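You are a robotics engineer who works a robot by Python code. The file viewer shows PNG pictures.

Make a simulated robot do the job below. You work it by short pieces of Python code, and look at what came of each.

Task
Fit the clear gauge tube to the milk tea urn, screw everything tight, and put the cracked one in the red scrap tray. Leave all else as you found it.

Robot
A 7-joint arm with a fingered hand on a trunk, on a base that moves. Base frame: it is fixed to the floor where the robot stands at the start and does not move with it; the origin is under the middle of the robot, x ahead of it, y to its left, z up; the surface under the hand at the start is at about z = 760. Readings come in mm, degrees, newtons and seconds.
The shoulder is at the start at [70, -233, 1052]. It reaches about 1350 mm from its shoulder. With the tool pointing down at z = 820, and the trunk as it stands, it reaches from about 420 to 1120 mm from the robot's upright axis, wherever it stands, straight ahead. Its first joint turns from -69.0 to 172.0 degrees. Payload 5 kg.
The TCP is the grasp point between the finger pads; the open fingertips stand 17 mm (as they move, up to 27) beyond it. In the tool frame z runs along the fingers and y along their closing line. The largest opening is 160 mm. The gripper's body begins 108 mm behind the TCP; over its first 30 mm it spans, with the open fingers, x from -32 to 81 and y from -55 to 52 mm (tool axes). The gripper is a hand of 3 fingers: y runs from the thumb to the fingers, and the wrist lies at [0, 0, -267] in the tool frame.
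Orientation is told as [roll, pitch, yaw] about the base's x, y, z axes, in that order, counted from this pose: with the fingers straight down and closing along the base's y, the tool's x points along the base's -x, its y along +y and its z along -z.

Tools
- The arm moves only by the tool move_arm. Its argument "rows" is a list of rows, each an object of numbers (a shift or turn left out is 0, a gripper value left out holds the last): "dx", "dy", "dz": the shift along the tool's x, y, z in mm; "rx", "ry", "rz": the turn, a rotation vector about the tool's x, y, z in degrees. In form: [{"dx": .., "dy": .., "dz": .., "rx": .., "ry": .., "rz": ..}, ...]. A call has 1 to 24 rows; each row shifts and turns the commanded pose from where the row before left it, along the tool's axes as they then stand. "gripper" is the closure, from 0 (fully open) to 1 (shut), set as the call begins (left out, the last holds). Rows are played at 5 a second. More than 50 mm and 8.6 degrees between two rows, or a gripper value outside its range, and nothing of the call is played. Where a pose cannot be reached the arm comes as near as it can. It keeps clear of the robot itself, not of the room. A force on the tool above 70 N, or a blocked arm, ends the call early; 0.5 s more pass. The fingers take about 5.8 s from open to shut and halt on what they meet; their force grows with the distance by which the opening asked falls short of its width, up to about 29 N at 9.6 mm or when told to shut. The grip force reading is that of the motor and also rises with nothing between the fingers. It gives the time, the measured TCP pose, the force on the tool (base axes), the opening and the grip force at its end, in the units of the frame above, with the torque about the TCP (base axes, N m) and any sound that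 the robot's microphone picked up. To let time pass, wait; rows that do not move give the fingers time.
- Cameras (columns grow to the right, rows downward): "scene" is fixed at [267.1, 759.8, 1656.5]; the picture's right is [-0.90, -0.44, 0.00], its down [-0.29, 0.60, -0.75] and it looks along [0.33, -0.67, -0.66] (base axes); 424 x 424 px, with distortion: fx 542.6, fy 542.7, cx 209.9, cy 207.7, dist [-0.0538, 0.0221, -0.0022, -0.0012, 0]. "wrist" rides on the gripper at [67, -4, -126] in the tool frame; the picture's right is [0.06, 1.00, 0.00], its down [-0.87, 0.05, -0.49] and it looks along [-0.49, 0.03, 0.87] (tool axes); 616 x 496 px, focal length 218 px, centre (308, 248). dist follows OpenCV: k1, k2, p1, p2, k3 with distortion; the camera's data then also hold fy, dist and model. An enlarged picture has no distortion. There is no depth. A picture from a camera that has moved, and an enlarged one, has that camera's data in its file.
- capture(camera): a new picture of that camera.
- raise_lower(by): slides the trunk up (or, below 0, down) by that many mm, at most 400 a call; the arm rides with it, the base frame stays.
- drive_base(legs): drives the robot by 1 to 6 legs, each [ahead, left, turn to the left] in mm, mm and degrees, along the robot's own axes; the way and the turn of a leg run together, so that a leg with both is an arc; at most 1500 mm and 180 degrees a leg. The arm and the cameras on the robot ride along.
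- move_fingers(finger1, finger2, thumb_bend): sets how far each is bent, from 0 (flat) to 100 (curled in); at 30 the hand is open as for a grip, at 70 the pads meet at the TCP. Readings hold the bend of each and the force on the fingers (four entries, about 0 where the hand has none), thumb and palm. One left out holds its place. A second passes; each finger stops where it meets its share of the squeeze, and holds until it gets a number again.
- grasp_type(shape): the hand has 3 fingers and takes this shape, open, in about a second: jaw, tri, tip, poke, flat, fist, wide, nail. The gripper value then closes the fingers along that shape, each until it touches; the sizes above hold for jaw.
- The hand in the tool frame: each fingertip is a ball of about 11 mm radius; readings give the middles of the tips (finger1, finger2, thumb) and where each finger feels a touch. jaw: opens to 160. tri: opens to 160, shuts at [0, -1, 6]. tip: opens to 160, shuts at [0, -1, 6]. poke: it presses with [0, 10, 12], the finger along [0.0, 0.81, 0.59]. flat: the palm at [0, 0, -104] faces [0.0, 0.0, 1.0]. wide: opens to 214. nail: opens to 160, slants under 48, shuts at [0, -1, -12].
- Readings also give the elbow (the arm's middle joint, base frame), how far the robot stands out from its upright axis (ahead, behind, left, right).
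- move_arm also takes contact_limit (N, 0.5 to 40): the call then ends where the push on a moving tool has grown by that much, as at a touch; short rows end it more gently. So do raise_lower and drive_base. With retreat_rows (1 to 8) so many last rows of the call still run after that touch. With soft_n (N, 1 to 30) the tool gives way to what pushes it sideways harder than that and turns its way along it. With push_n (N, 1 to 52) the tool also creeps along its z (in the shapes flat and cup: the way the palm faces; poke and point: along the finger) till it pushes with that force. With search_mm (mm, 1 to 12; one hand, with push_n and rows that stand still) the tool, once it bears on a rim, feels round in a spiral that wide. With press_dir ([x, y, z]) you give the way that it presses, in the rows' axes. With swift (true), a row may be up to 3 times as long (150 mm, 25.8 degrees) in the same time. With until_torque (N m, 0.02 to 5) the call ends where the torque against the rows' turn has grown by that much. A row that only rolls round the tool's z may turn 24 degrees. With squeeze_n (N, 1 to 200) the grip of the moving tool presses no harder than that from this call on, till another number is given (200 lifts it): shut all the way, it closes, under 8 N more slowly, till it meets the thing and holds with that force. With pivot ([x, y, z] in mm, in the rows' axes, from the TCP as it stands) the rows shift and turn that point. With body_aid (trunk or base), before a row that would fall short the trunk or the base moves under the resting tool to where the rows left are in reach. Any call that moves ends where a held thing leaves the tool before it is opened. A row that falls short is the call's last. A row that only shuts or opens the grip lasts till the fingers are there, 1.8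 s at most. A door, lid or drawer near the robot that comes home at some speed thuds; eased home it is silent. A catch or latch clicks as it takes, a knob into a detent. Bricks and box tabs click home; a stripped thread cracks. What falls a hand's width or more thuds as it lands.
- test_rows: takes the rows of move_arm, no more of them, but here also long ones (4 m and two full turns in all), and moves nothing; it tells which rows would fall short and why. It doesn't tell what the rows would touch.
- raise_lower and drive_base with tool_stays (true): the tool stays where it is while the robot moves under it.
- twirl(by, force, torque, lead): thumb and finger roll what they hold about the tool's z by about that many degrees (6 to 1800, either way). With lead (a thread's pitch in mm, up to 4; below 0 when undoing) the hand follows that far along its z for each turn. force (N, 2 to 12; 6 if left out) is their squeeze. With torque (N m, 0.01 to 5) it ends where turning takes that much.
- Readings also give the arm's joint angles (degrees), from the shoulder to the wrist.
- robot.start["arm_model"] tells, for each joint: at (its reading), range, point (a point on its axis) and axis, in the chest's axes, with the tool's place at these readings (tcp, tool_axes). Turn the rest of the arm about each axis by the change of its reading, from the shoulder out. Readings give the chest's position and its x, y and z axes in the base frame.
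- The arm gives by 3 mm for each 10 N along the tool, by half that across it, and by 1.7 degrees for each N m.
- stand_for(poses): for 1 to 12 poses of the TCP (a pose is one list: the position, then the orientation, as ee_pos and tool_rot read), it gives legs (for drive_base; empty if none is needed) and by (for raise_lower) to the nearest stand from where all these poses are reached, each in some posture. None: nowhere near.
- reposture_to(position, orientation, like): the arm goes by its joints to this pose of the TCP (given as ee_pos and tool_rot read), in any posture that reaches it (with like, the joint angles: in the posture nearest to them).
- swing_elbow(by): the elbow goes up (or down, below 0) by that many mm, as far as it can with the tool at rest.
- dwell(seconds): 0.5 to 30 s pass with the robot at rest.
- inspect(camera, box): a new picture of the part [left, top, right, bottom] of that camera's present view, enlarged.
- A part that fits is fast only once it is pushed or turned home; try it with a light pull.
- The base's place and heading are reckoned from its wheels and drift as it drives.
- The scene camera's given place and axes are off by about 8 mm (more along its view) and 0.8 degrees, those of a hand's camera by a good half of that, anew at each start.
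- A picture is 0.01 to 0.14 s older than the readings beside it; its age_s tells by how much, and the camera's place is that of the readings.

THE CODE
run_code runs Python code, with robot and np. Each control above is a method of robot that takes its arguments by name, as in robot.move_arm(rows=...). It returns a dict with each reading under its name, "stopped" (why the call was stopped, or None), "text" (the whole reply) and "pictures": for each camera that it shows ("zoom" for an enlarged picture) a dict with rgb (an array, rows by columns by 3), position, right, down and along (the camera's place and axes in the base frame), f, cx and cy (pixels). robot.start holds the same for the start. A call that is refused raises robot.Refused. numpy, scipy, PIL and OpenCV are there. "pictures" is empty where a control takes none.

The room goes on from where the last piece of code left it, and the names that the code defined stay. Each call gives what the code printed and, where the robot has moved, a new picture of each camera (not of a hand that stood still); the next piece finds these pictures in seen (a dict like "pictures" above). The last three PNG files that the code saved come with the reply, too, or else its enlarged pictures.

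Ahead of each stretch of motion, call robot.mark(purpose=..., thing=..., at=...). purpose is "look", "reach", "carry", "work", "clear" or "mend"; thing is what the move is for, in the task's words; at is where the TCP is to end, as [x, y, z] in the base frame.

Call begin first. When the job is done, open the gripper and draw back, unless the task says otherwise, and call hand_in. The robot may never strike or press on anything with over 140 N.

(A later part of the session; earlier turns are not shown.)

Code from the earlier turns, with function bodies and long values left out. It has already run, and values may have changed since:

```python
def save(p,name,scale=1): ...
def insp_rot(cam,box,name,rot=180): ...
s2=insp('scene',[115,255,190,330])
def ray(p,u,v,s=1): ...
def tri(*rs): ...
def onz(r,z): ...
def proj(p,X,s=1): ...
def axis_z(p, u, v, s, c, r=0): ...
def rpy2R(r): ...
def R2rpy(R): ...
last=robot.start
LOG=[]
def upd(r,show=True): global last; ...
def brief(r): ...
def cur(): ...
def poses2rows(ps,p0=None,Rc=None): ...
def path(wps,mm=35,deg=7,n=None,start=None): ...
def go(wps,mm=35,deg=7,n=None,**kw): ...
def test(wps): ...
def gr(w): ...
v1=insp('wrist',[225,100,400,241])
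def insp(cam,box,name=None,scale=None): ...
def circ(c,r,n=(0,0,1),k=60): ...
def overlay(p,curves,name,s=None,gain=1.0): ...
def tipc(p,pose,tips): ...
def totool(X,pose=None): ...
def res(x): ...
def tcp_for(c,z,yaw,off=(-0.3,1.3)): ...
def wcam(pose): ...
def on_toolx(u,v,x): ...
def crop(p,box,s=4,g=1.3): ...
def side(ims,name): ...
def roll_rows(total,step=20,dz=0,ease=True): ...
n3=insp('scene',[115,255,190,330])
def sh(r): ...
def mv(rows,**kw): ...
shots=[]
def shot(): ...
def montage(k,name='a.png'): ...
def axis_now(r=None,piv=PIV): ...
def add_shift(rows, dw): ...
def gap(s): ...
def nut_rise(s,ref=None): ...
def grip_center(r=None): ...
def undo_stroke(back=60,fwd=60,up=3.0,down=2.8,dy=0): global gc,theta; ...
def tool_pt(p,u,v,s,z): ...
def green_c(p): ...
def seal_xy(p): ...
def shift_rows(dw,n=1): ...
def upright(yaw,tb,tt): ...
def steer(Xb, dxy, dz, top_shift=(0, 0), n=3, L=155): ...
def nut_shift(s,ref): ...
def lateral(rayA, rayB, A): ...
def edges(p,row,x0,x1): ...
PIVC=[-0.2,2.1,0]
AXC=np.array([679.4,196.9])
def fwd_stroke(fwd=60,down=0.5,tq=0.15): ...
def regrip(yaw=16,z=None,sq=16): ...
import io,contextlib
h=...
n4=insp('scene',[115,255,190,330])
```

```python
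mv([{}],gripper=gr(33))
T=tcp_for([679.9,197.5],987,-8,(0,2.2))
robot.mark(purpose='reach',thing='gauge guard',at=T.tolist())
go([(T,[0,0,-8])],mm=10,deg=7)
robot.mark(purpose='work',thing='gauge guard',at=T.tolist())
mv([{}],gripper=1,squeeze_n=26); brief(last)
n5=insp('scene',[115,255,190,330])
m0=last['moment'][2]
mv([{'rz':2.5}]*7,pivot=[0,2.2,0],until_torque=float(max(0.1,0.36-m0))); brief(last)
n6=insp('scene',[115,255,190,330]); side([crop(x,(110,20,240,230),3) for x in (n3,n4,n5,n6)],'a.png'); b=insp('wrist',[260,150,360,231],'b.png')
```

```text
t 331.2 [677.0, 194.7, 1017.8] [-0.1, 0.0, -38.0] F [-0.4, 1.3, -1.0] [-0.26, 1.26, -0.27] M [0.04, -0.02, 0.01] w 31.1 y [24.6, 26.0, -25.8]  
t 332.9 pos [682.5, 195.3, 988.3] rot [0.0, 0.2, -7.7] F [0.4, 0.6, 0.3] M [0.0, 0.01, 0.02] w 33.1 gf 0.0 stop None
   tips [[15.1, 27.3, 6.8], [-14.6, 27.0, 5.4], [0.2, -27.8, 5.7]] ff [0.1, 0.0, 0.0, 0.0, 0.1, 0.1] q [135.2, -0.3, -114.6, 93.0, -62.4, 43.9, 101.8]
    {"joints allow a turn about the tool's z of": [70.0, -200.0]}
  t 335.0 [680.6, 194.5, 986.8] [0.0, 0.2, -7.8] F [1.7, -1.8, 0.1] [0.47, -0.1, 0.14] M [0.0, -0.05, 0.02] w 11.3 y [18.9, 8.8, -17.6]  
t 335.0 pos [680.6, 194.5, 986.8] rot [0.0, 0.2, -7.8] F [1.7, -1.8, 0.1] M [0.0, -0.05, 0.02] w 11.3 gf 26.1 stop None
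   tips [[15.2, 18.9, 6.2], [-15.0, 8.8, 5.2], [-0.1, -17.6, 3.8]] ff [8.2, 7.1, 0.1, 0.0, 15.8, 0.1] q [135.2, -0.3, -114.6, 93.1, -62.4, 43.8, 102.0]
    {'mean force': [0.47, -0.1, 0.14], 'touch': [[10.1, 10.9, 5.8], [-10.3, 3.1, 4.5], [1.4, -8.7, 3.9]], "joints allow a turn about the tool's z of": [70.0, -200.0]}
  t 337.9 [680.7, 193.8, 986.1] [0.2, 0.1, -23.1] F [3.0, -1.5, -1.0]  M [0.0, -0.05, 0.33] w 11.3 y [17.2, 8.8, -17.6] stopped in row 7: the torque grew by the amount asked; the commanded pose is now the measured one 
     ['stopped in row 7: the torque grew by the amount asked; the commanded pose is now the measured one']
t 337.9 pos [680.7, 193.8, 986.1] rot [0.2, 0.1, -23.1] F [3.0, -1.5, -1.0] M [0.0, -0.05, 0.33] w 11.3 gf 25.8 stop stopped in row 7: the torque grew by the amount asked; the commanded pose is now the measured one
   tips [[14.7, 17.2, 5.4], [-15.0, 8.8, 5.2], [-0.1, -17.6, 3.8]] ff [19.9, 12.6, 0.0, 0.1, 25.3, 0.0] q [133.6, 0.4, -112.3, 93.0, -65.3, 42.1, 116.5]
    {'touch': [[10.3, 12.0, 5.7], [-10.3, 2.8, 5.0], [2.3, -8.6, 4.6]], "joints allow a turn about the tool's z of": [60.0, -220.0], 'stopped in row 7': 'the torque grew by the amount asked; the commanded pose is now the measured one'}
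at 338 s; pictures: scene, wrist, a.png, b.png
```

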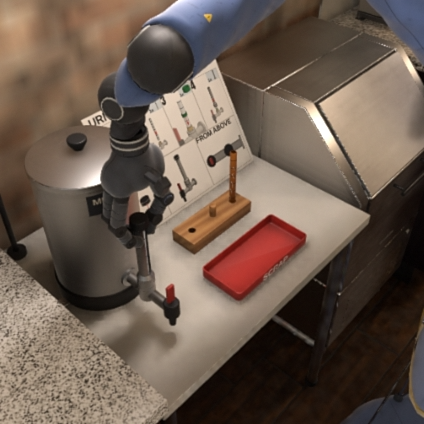

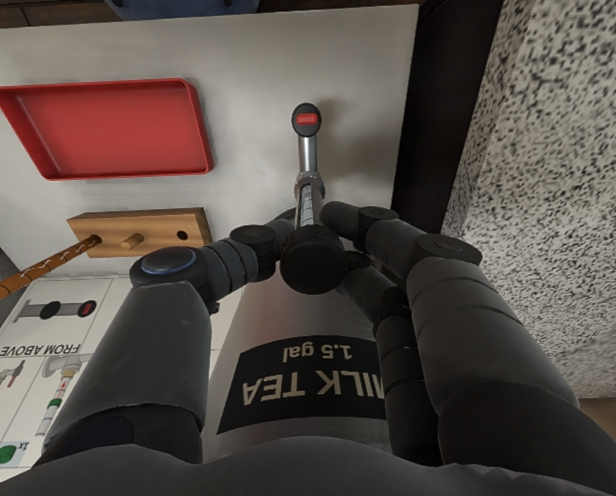

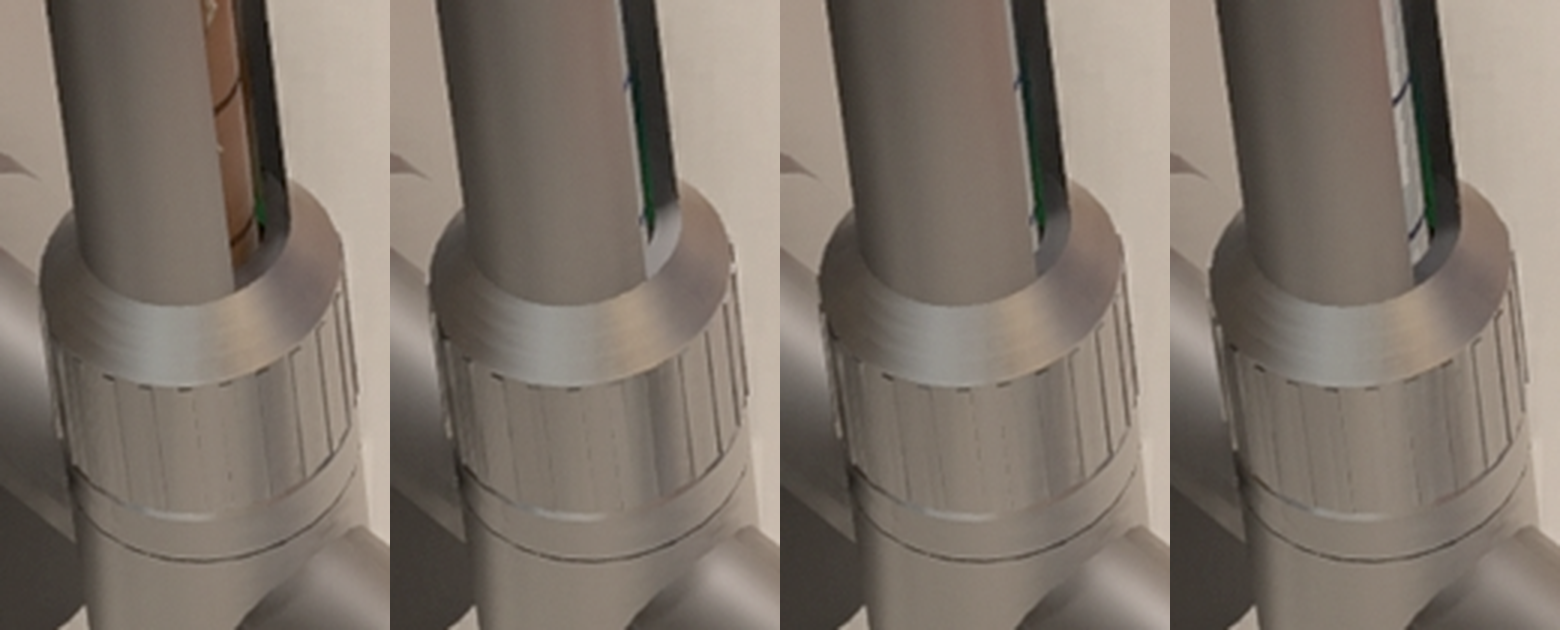

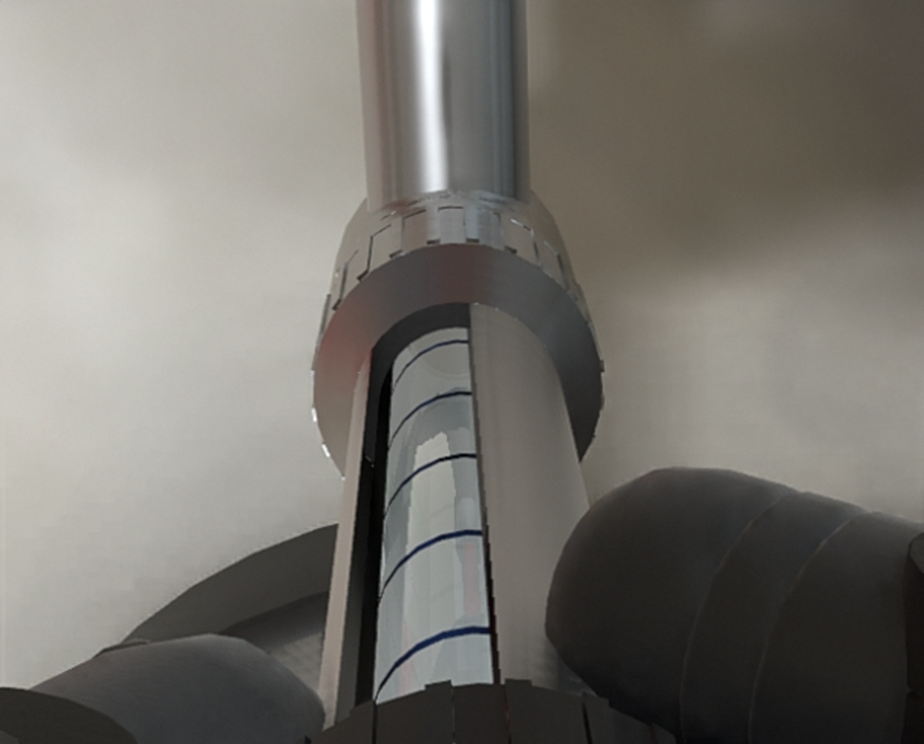

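```python
shot()
rs=[nut_rise(s) for s,w in shots]; i0=max(i for i,x in enumerate(rs) if abs(x-4.36)<0.02); print(i0,rs[-3:])
def win_angle(p):
    g=p['rgb'].astype(float).mean(2); out=[]
    for row in range(76,112,4):
        d=np.diff(g[row,195:228]); i=d.argmax(); lo,hi=max(i-1,0),i+2; w=np.clip(d[lo:hi],0,None)
        out.append(195.5+(w*np.arange(len(d))[lo:hi]).sum()/w.sum()-0.13*(row-94))
    return np.round(np.median(out),2)
print(win_angle(shots[i0][0]),win_angle(shots[-1][0]),win_angle(shots[-2][0]))
side([crop(shots[i0][0],(110,40,290,290),3),crop(shots[-1][0],(110,40,290,290),3)],'a.png')
```

```text
27 [0.01, -0.07, -0.12]
211.32 211.13 216.51
at 338 s; pictures: a.png
```

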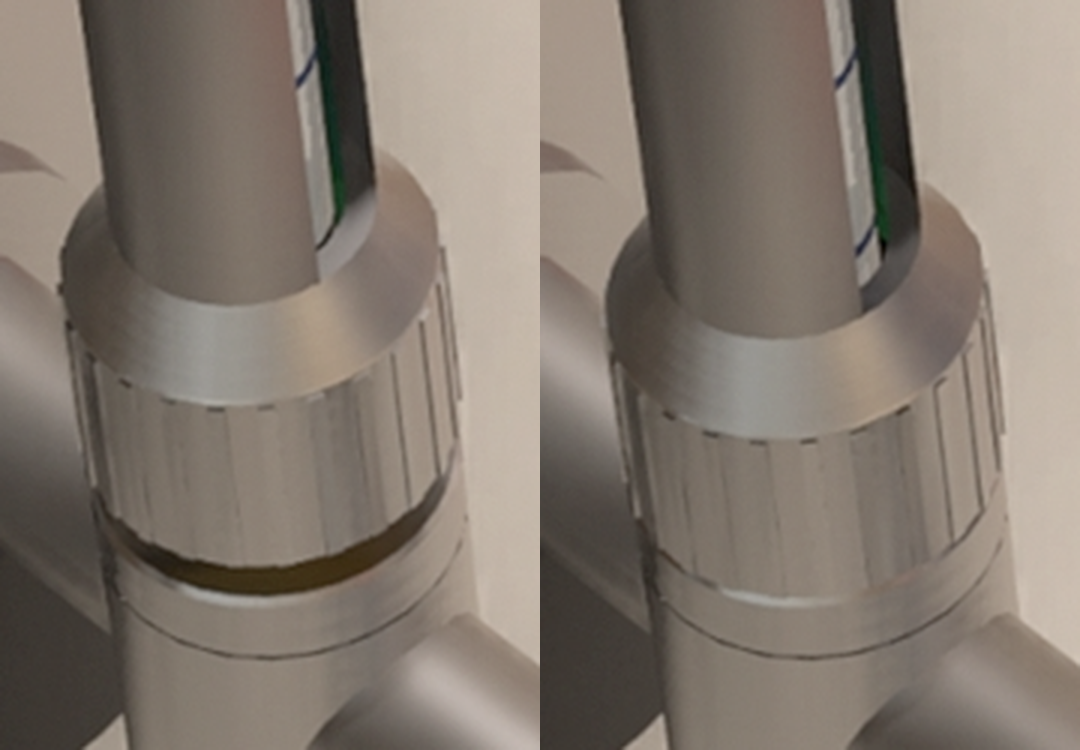

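```python
mv([{'rz':1.5}]*3,pivot=[0,2.2,0],until_torque=0.1)
shot(); print(win_angle(shots[-1][0]),nut_rise(shots[-1][0]))
print([ (r['clock'],k,r[k]) for r in LOG for k in r if 'sound' in k or 'heard' in k])
a=insp('scene',[200,135,280,215],'a.png')
TR=np.array([[625.7,63.4],[523.9,95.5],[454.5,-131.5],[556.3,-163.1]]); TC=TR.mean(0); print(TC)
for gy,gp,ly,lp in [(-16,-45,73,37),(30,-45,73,37),(73,-45,73,37),(73,-60,73,24),(73,45,73,-37),(73,60,73,-24),(-16,-70,73,15)]:
    print(gy,gp,ly,lp); test([([679,195,1060],[0,0,-20]),([656,-159,975],[0,gp,gy]),([656,-159,915],[0,gp,gy]),([656,-159,960],[0,gp,gy]),([*(TC+(1 if lp>0 else -1)*50*np.array([.29,.96])),790],[0,lp,ly])])
```

```text
t 338.9 [680.9, 193.9, 986.2] [0.3, 0.2, -24.5] F [-0.9, -2.6, 0.2]  M [0.02, 0.02, 0.36] w 11.2 y [17.2, 7.9, -17.6] stopped in row 3: the torque grew by the amount asked; the commanded pose is now the measured one 
     ['stopped in row 3: the torque grew by the amount asked; the commanded pose is now the measured one']
211.0 -0.1
[]
[540.1 -33.9]
-16 -45 73 37
every row is in reach
fingertips at the last pose, as now bent (base frame): [[532.0, 6.0, 794.0], [548.0, 26.0, 776.0], [570.0, 8.0, 787.0]]
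30 -45 73 37
every row is in reach
fingertips at the last pose, as now bent (base frame): [[532.0, 6.0, 794.0], [548.0, 26.0, 776.0], [570.0, 8.0, 787.0]]
73 -45 73 37
every row is in reach
fingertips at the last pose, as now bent (base frame): [[532.0, 6.0, 794.0], [548.0, 26.0, 776.0], [570.0, 8.0, 787.0]]
73 -60 73 24
every row is in reach
fingertips at the last pose, as now bent (base frame): [[532.0, 5.0, 790.0], [549.0, 29.0, 778.0], [570.0, 8.0, 786.0]]
73 45 73 -37
every row is in reach
fingertips at the last pose, as now bent (base frame): [[505.0, -83.0, 776.0], [520.0, -63.0, 794.0], [541.0, -83.0, 787.0]]
73 60 73 -24
would fall short: row 2, 3, 4, 5 (row 2: the arm would meet the robot's body; short by 205.0 mm and 60.0 degrees; another posture of the arm reaches the last pose; with body_aid the robot looks for a place from which the rows are in reach)
fingertips at the last pose, as now bent (base frame): [[504.0, -86.0, 778.0], [521.0, -63.0, 790.0], [541.0, -84.0, 786.0]]
-16 -70 73 15
would fall short: row 2, 3, 4, 5 (row 2: the arm would meet the robot's body; short by 45.0 mm and 9.0 degrees; another posture of the arm reaches the last pose; with body_aid the robot looks for a place from which the rows are in reach)
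fingertips at the last pose, as now bent (base frame): [[532.0, 5.0, 788.0], [549.0, 30.0, 780.0], [570.0, 9.0, 786.0]]
at 339 s; pictures: scene, wrist, a.png
```

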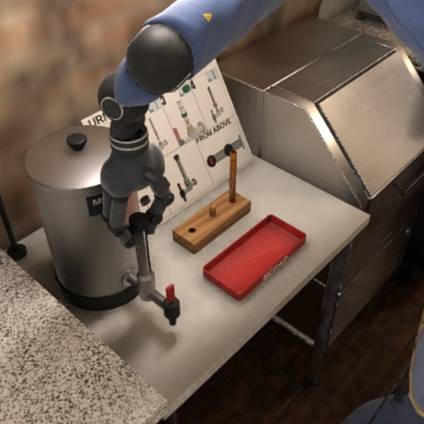

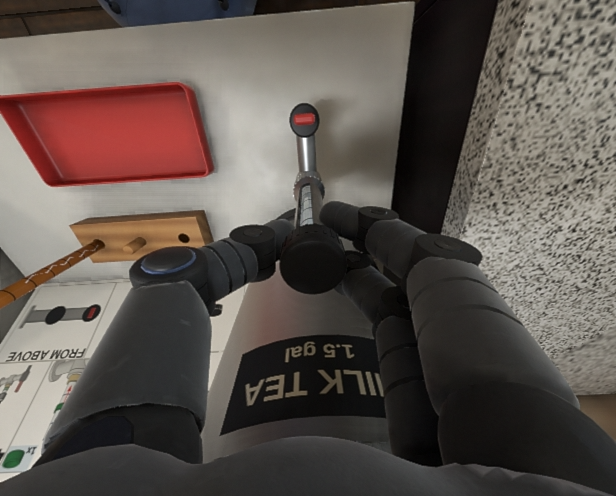

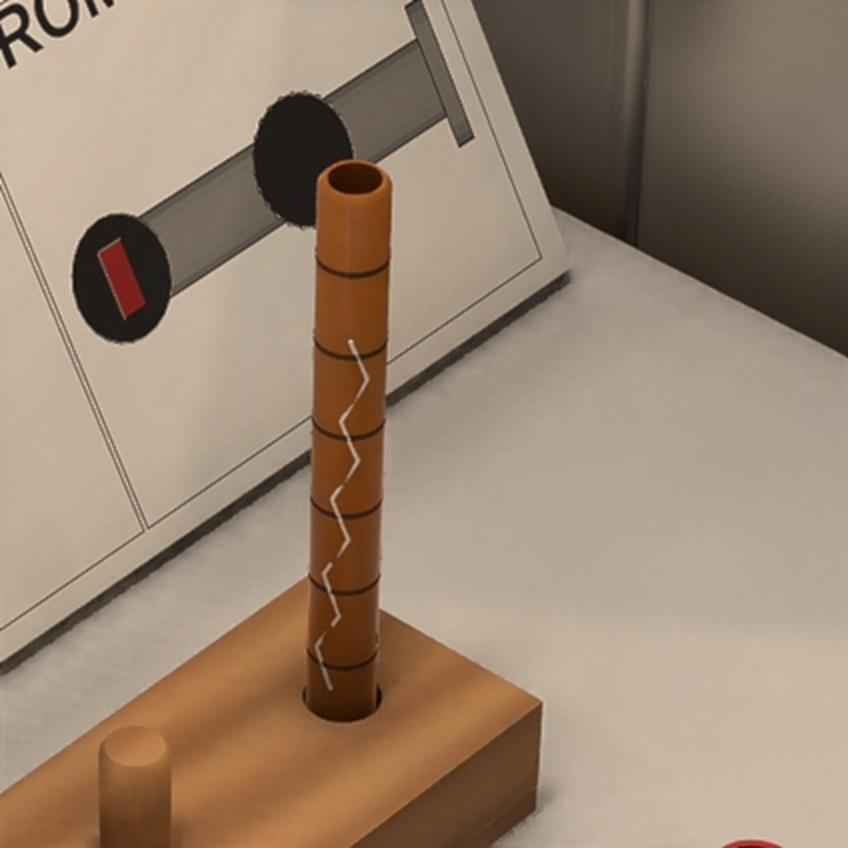

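```python
z=insp('wrist',[270,168,354,236]); crop(z,(0,0,616,496),2,1.5).save('a.png')
z2=insp('wrist',[272,215,356,300]); crop(z2,(0,0,616,496),2,1.7).save('b.png')
crop(v1,(200,210,380,480),4,1.7).save('c.png')
```

```text
at 339 s; pictures: a.png, b.png, c.png
```

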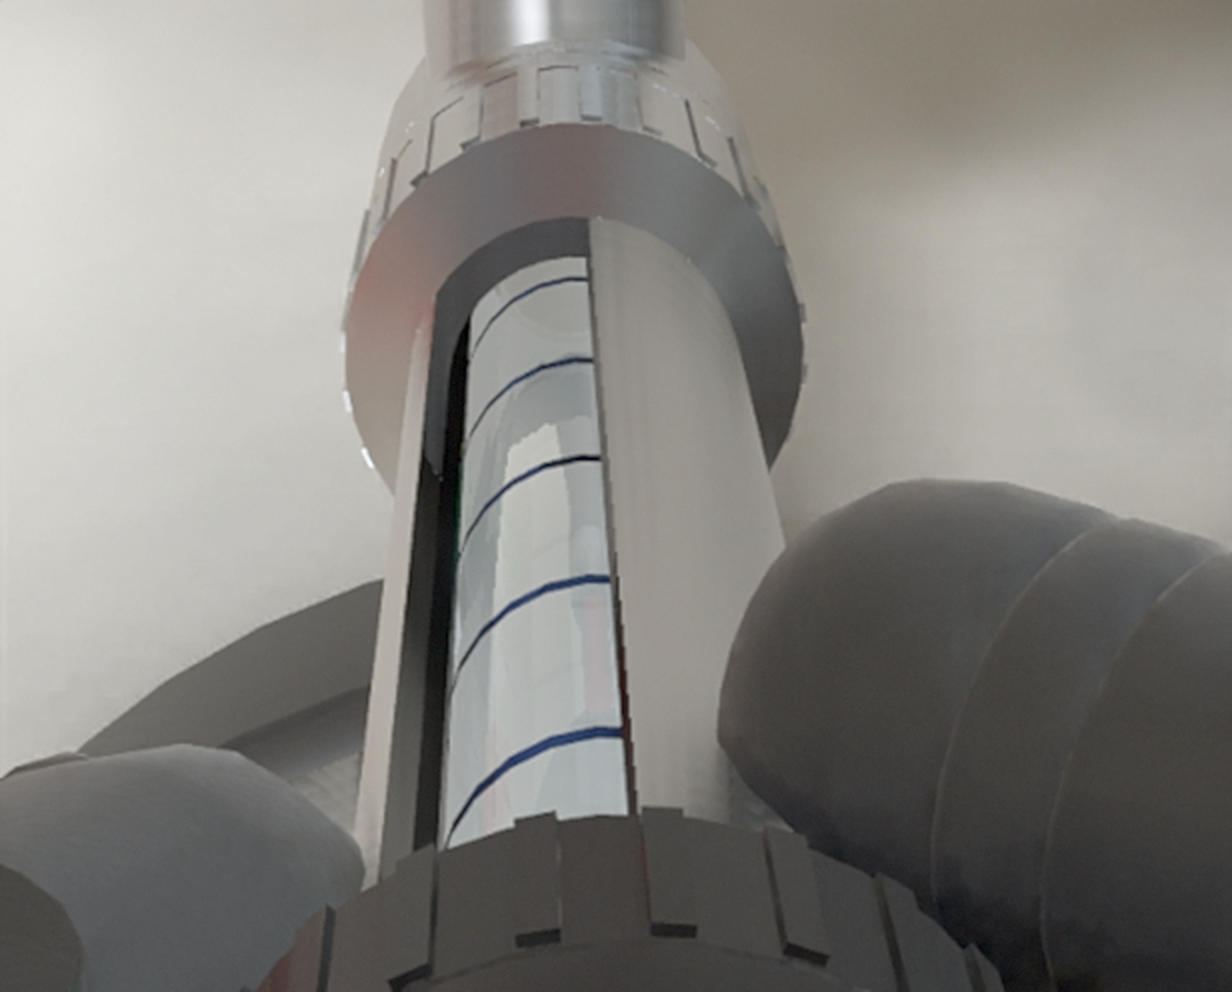

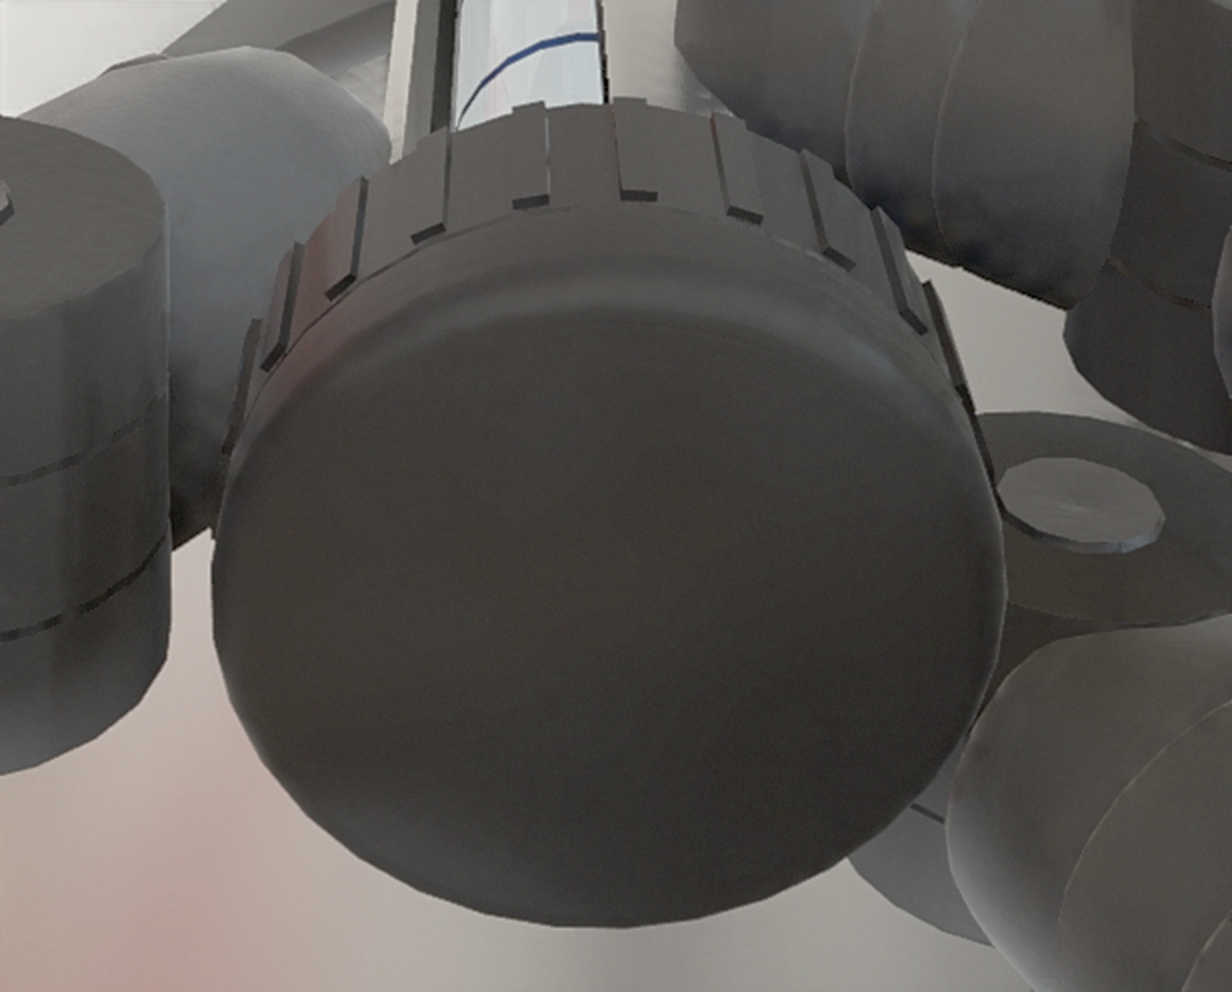

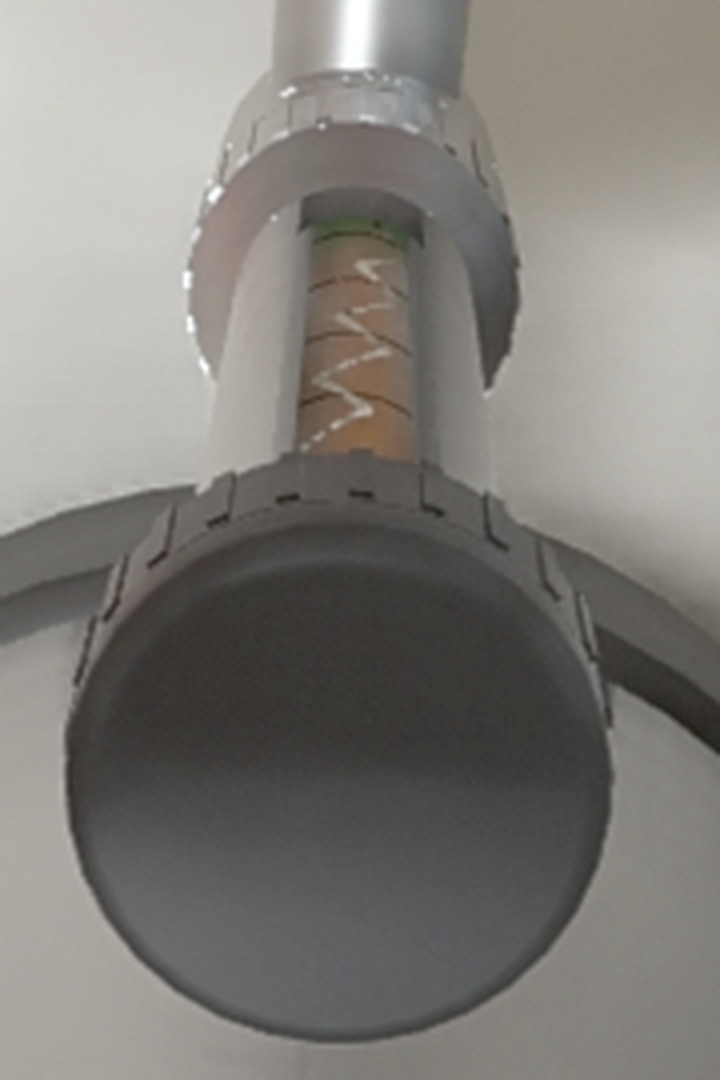

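```python
robot.mark(purpose='clear',thing='gauge guard',at=[680,194,1050])
mv([{}],gripper=gr(44))
OLD=onz(ray(a,355,178,2),941); print(OLD)
Rg=rpy2R([0,-45,30]); Gp=np.array([656.4,-159.0,911]); T=Gp-Rg@np.array([0,1.5,5.5])
robot.mark(purpose='reach',thing='cracked gauge tube',at=T.tolist())
p,R=cur()
rows=shift_rows([0,0,6])+shift_rows([0,0,14])+shift_rows([0,0,36],2)
rows+=poses2rows(path([(p+[-14,-30,76],[0,-2,-18]),([645,10,1045],[0,-20,8]),(T+[-16,0,78],[0,-41,28]),(T+[-8,-5,36],Rg),(T,Rg)],n=20,start=(p+[0,0,56],R)),p+[0,0,56],R)
print(robot.test_rows(rows=rows)['text'])
mv(rows); brief(last)
shot(); print(win_angle(shots[-1][0]),nut_rise(shots[-1][0]))
a=insp('scene',[195,120,285,210],'a.png'); b=insp('wrist',[200,90,420,290],'b.png'); c=insp('scene',[95,205,195,305],'c.png')
```

```text
t 340.9 [681.2, 194.2, 985.1] [0.2, 0.2, -25.2] F [-0.2, 0.0, 0.4] [-0.35, -0.46, 0.11] M [-0.01, 0.0, -0.03] w 45.5 y [33.2, 33.0, -34.2]  
[ 655.9 -155.5  941. ]
every row is in reach
fingertips at the last pose, as now bent (base frame): [[633.0, -137.0, 901.0], [651.0, -126.0, 922.0], [675.0, -190.0, 912.0]]
  t 346.2 [656.7, -163.9, 916.0] [0.1, -44.9, 30.2] F [-0.3, -0.3, -0.2]  M [0.0, -0.02, 0.01] w 45.4 y [33.2, 33.0, -34.2]  
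t 346.2 pos [656.7, -163.9, 916.0] rot [0.1, -44.9, 30.2] F [-0.3, -0.3, -0.2] M [0.0, -0.02, 0.01] w 45.4 gf 0.1 stop None
   tips [[15.1, 33.2, 6.0], [-15.5, 33.0, 5.9], [0.1, -34.2, 5.3]] ff [0.0, 0.0, 0.0, 0.0, 0.0, 0.1] q [134.8, 56.8, -123.0, 142.1, -47.7, -17.0, 51.0]
    {"joints allow a turn about the tool's z of": [120.0, -220.0]}
211.08 -0.11
at 346 s; pictures: scene, wrist, a.png, b.png, c.png
```

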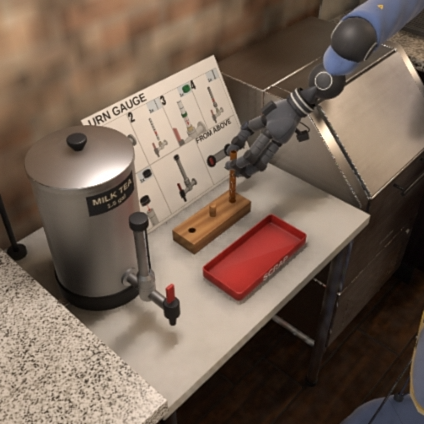

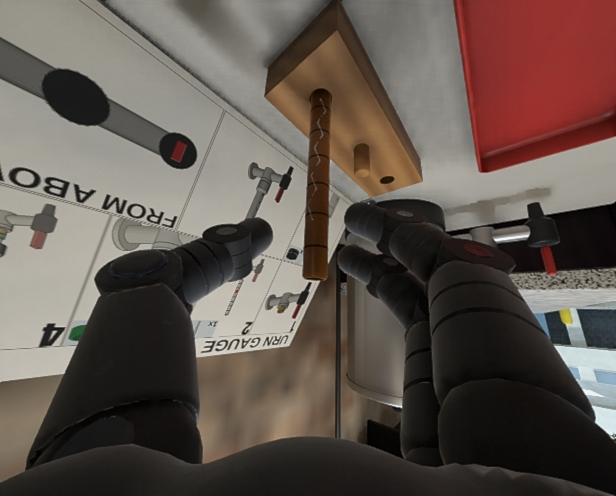

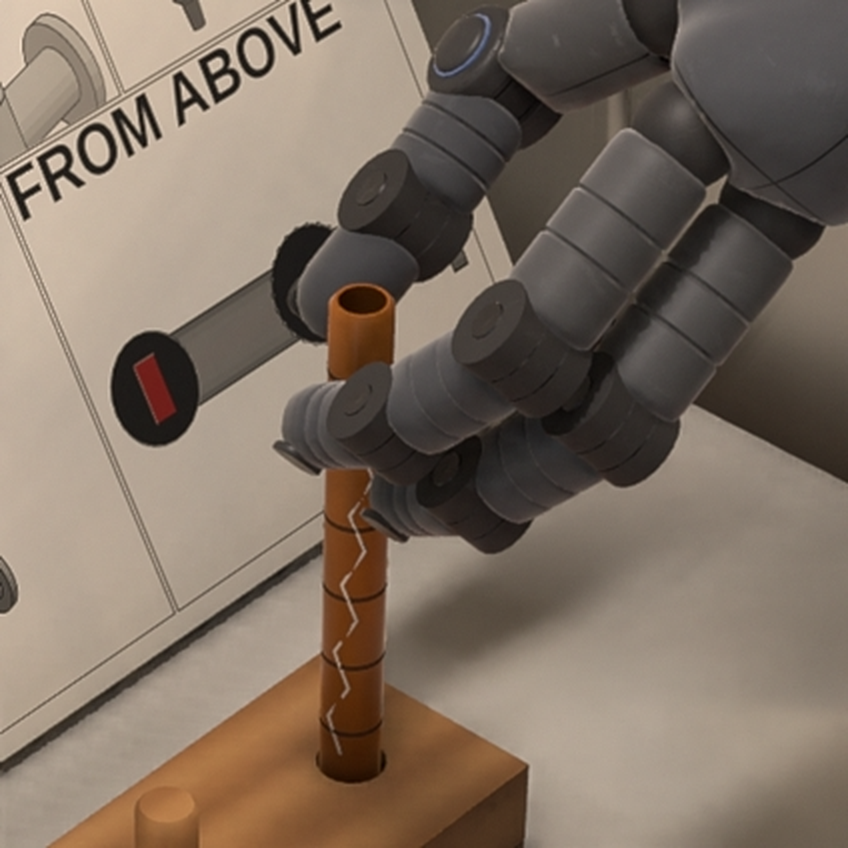

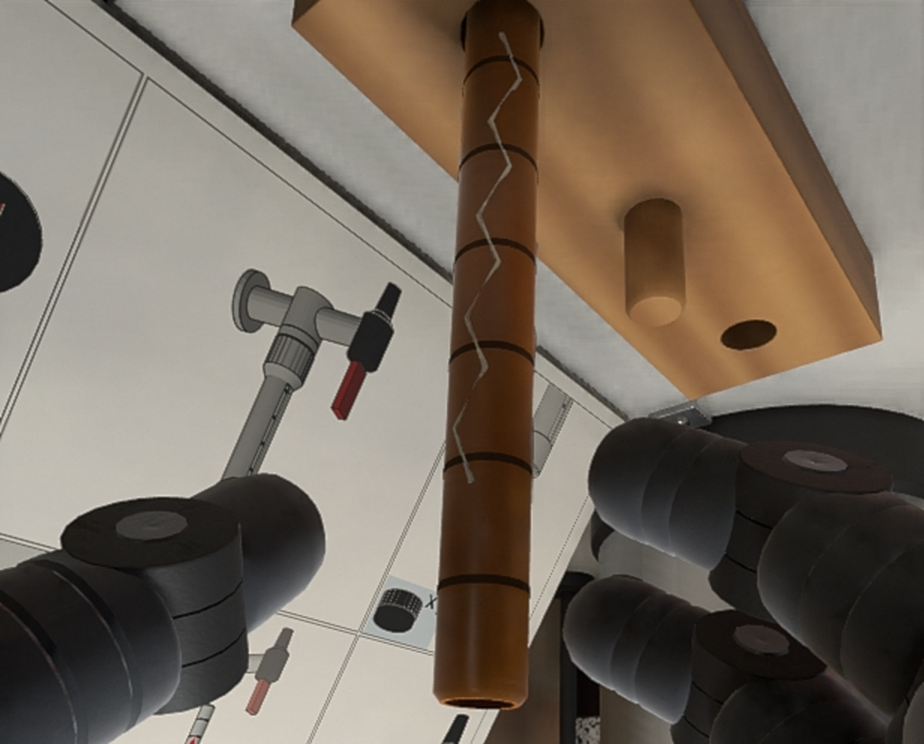

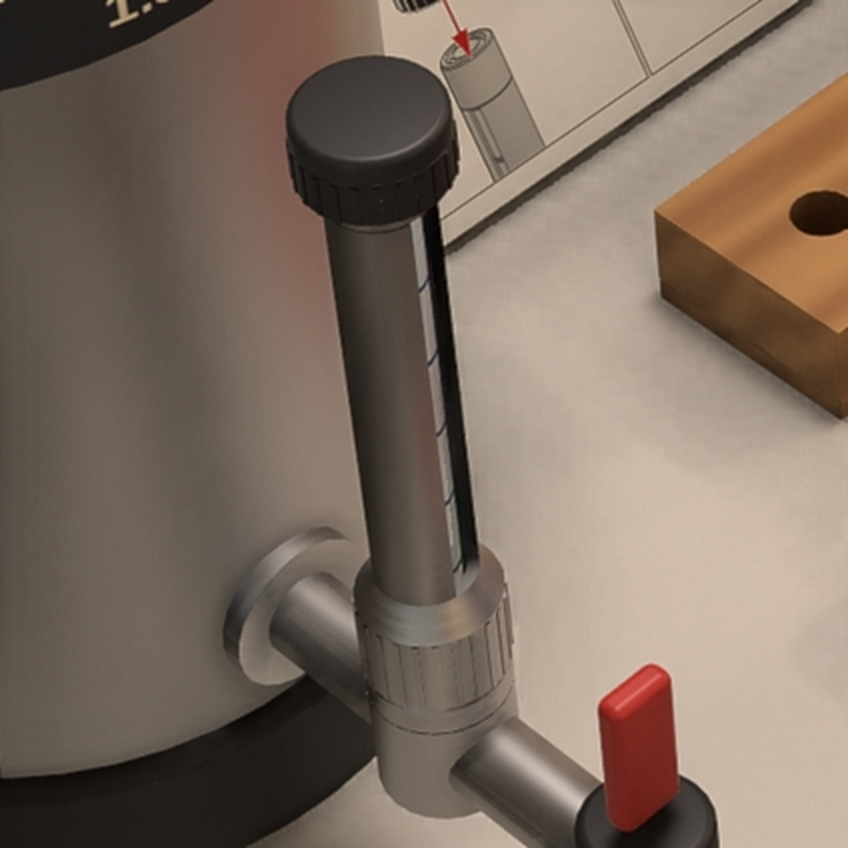

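```python
Xt,e=tri(ray(a,362,299,2),ray(b,480,700,1.5)); p,R=cur(); print(Xt,e)
Gp=np.array([Xt[0]*0.8+656.3*0.2,Xt[1]*0.8-158.5*0.2,911]); d=Gp-(p+R@np.array([0,1.8,5.7])); d[2]=0; print(d)
mv(shift_rows(d,2)+[{}]*7,gripper=1,squeeze_n=12); brief(last)
ff=last['finger forces']; g=insp('wrist',[200,90,420,290],'c.png')
if min(ff[0],ff[1],ff[4])>1:
    ax=np.array([.292,.956]); sd=np.array([.956,-.292])
    Rl=rpy2R([0,38,73]); Gl=np.array([*(TC+55*ax+10*sd),789]); TL=Gl-Rl@np.array([0,1.8,5.7])
    robot.mark(purpose='carry',thing='cracked gauge tube',at=TL.tolist())
    p,R=cur()
    rows=shift_rows([0,0,5])+shift_rows([0,0,10])+shift_rows([0,0,22],2)
    rows+=poses2rows(path([(p+[-10,8,58],[0,-42,33]),([590,-70,955],[0,-8,60]),(TL+[4,-10,75],[0,30,72]),(TL+[0,0,30],Rl)],n=20,start=(p+[0,0,37],R)),p+[0,0,37],R)
    t=robot.test_rows(rows=rows)['text']; print(t)
    if t.startswith('every'):
        mv(rows); brief(last)
        a=insp('scene',[195,195,315,315],'a.png'); b=insp('wrist',[160,50,460,292],'b.png')
```

```text
[ 656.4 -157.3  938.7] [0.959746903324055, 0.9597469033242411]
[-2.9  2.8  0. ]
  t 348.4 [652.5, -159.4, 916.0] [0.1, -44.9, 30.2] F [-0.3, 0.0, -0.7] [0.02, 0.06, 0.13] M [-0.05, -0.01, 0.0] w 10.7 y [13.6, 15.5, -13.4]  
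t 348.4 pos [652.5, -159.4, 916.0] rot [0.1, -44.9, 30.2] F [-0.3, 0.0, -0.7] M [-0.05, -0.01, 0.0] w 10.7 gf 8.8 stop None
   tips [[14.9, 13.6, 5.6], [-14.9, 15.5, 6.4], [-0.1, -13.4, 4.1]] ff [3.0, 3.8, 0.0, 0.0, 6.9, 0.0] q [134.8, 56.4, -122.8, 142.6, -47.9, -17.4, 51.8]
    {'mean force': [0.02, 0.06, 0.13], 'touch': [[9.7, 8.7, 9.8], [-10.8, 10.4, 1.5], [-1.6, -5.7, 4.8]], "joints allow a turn about the tool's z of": [120.0, -220.0]}
every row is in reach
fingertips at the last pose, as now bent (base frame): [[551.0, 8.0, 828.0], [556.0, 31.0, 809.0], [582.0, 12.0, 820.0]]
  t 353.6 [568.4, 19.2, 821.7] [-0.9, 38.7, 72.3] F [-0.1, -0.2, 2.8]  M [-0.4, -0.01, 0.01] w 8.5 y [12.4, 16.2, -10.7]  
t 353.6 pos [568.4, 19.2, 821.7] rot [-0.9, 38.7, 72.3] F [-0.1, -0.2, 2.8] M [-0.4, -0.01, 0.01] w 8.5 gf 12.8 stop None
   tips [[14.7, 12.4, 5.0], [-14.5, 16.2, 6.9], [0.8, -10.7, 1.8]] ff [17.2, 14.5, 0.0, 0.1, 11.5, 0.0] q [131.7, -13.3, -129.6, 105.8, -74.8, 48.6, 18.9]
    {'touch': [[9.1, 11.0, 9.6], [-9.5, 14.0, 0.7], [0.5, -0.9, 5.0]], "joints allow a turn about the tool's z of": [150.0, -60.0]}
at 354 s; pictures: scene, wrist, c.png, a.png, b.png
```

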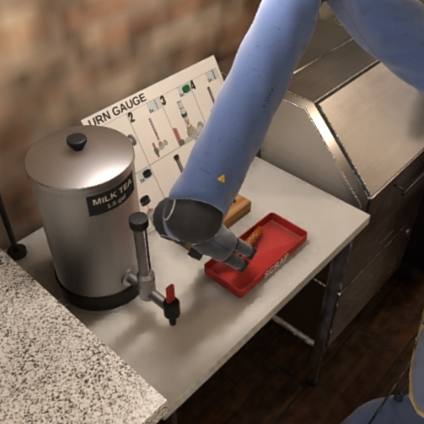

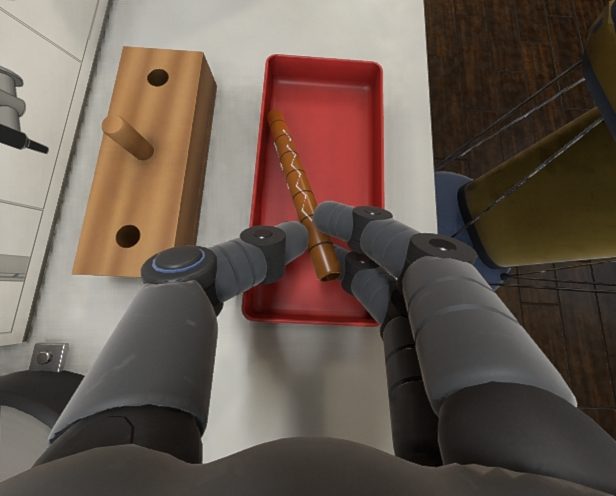

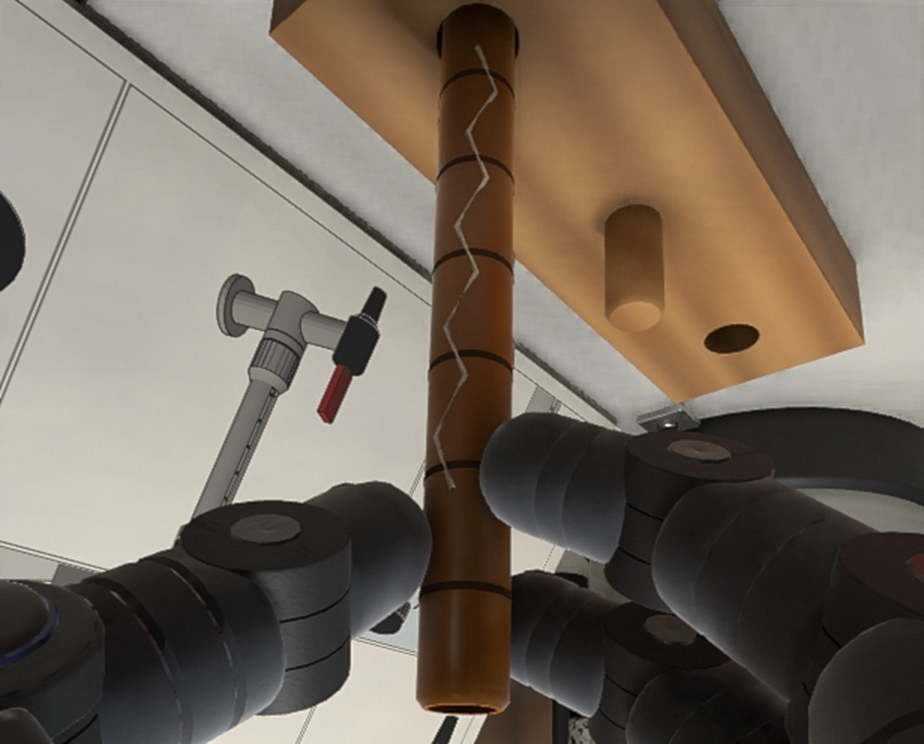

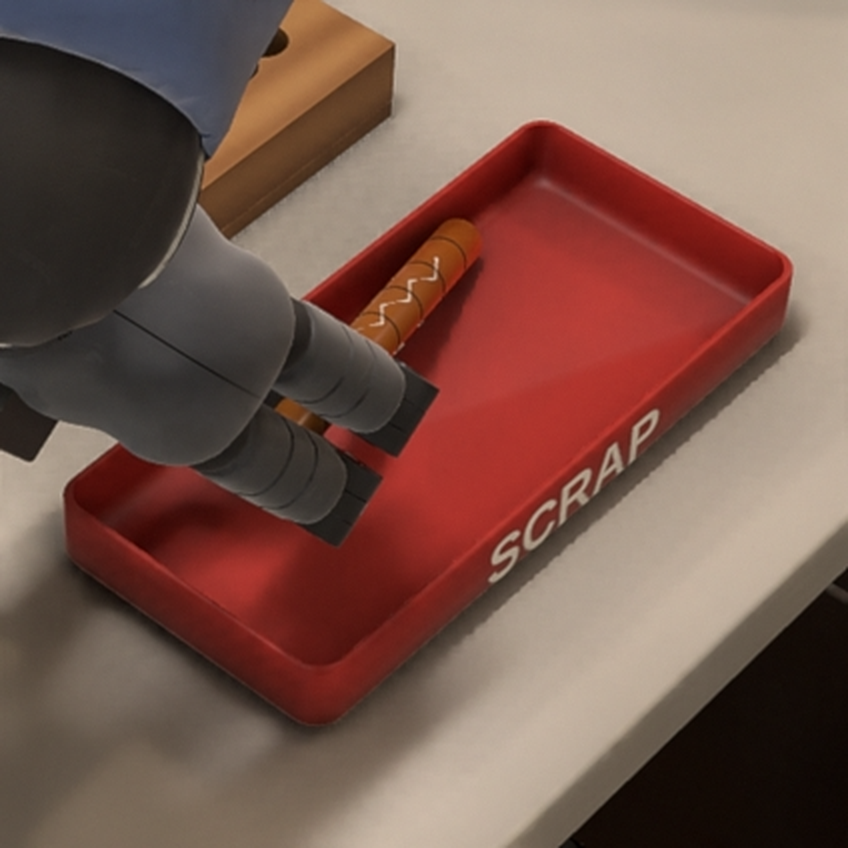

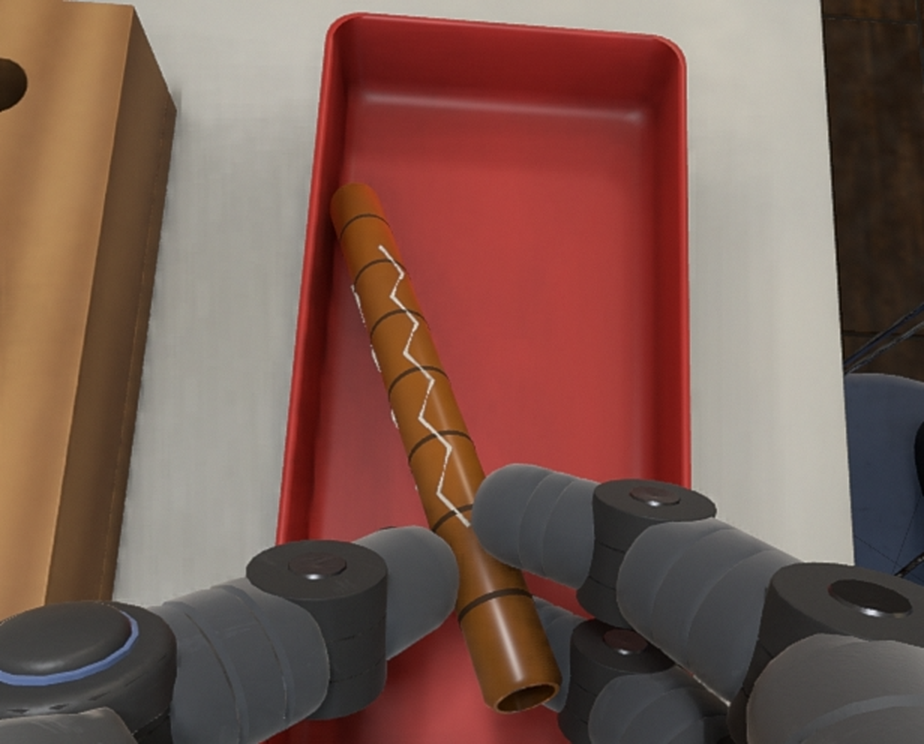

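```python
p,R=cur()
robot.mark(purpose='carry',thing='cracked gauge tube',at=(p+[-15,6,-24]).tolist())
mv(poses2rows(path([(p+[-9,3,-7],[0,42,77]),(p+[-15,6,-24],[0,46,79.5])],n=7)),squeeze_n=6,contact_limit=5); brief(last)
a=insp('scene',[195,195,315,315],'a.png'); b=insp('wrist',[160,50,460,292],'b.png')
```

```text
t 355.5 [553.8, 25.4, 800.8] [0.4, 45.5, 79.7] F [0.9, 0.1, 2.3]  M [-0.21, -0.03, 0.04] w 7.6 y [12.3, 16.2, -11.6]  
t 355.5 pos [553.8, 25.4, 800.8] rot [0.4, 45.5, 79.7] F [0.9, 0.1, 2.3] M [-0.21, -0.03, 0.04] w 7.6 gf 6.6 stop None
   tips [[15.4, 12.3, 5.6], [-14.5, 16.2, 6.9], [-0.1, -11.6, 4.1]] ff [10.0, 10.8, 0.0, 0.1, 5.2, 0.1] q [127.6, -18.0, -128.5, 104.4, -82.9, 46.4, 12.2]
    {'touch': [[9.3, 8.5, 8.1], [-10.9, 13.2, 1.3], [0.8, -3.2, 7.0]], "joints allow a turn about the tool's z of": [160.0, -10.0]}
at 356 s; pictures: scene, wrist, a.png, b.png
```

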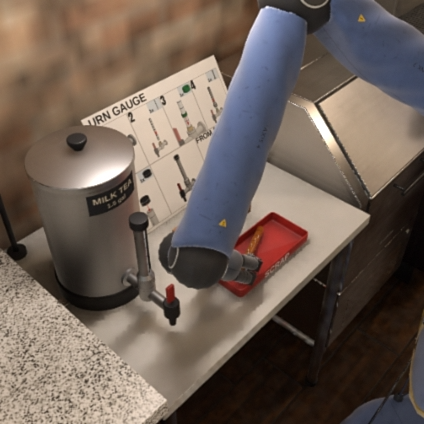

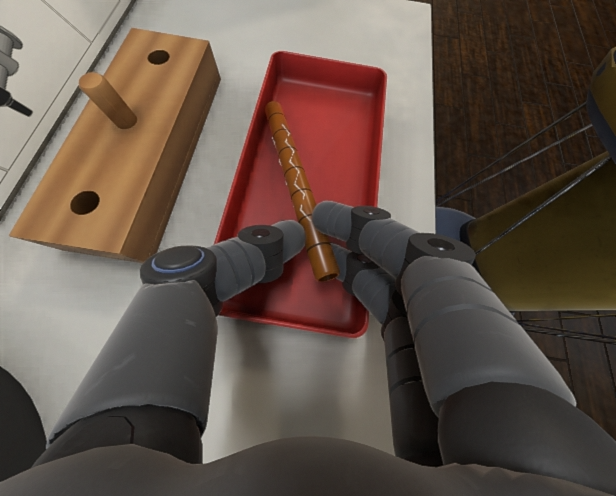

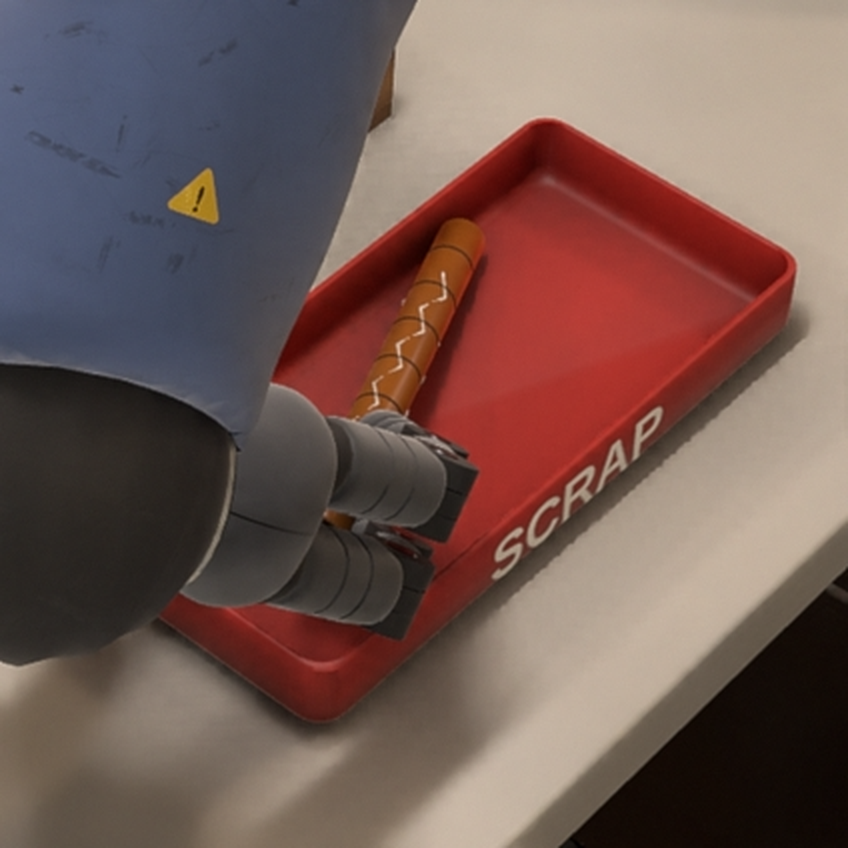

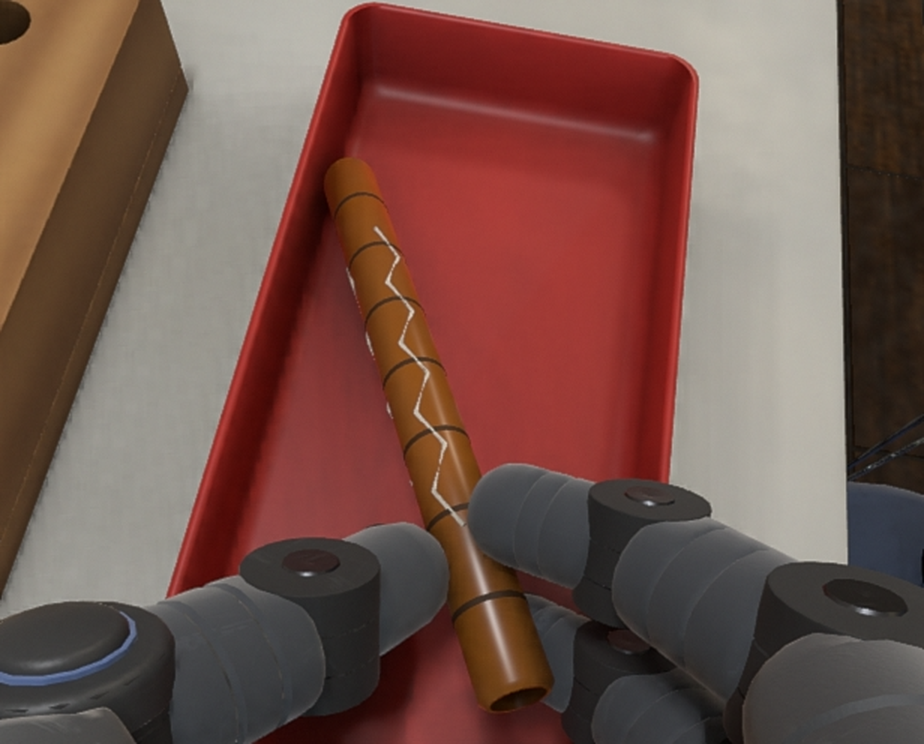

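```python
robot.mark(purpose='clear',thing='cracked gauge tube',at=[520,-110,1030])
mv([{}],gripper=gr(30))
b=insp('wrist',[160,50,460,292],'b.png')
if max(last['finger forces'])<0.5:
    p,R=cur()
    go([(p+[0,0,45],[0,40,78]),([535,-50,950],[0,15,62]),([520,-110,1030],[0,0,45])],n=14,gripper=gr(100))
    a=insp('scene',[160,170,320,330],'a.png'); c=insp('scene',[95,205,215,335],'c.png')
```

```text
t 357.0 [554.9, 25.0, 800.3] [0.5, 45.2, 79.7] F [0.1, -0.2, 0.2] [0.35, 0.01, 1.22] M [0.0, 0.0, -0.03] w 31.1 y [24.7, 26.7, -27.0]  
t 360.3 pos [518.6, -110.2, 1027.4] rot [0.2, 0.0, 45.1] F [0.5, -0.7, 0.3] M [-0.01, -0.02, 0.0] w 97.7 gf 0.0 stop None
   tips [[14.7, 60.4, 5.9], [-14.8, 60.2, 7.4], [0.0, -62.3, 4.8]] ff [0.1, 0.0, 0.0, 0.1, 0.0, 0.1] q [148.6, 32.9, -114.5, 129.1, -66.5, 43.2, 49.4]
    {"joints allow a turn about the tool's z of": [120.0, -220.0]}
at 360 s; pictures: scene, wrist, b.png, a.png, c.png
```

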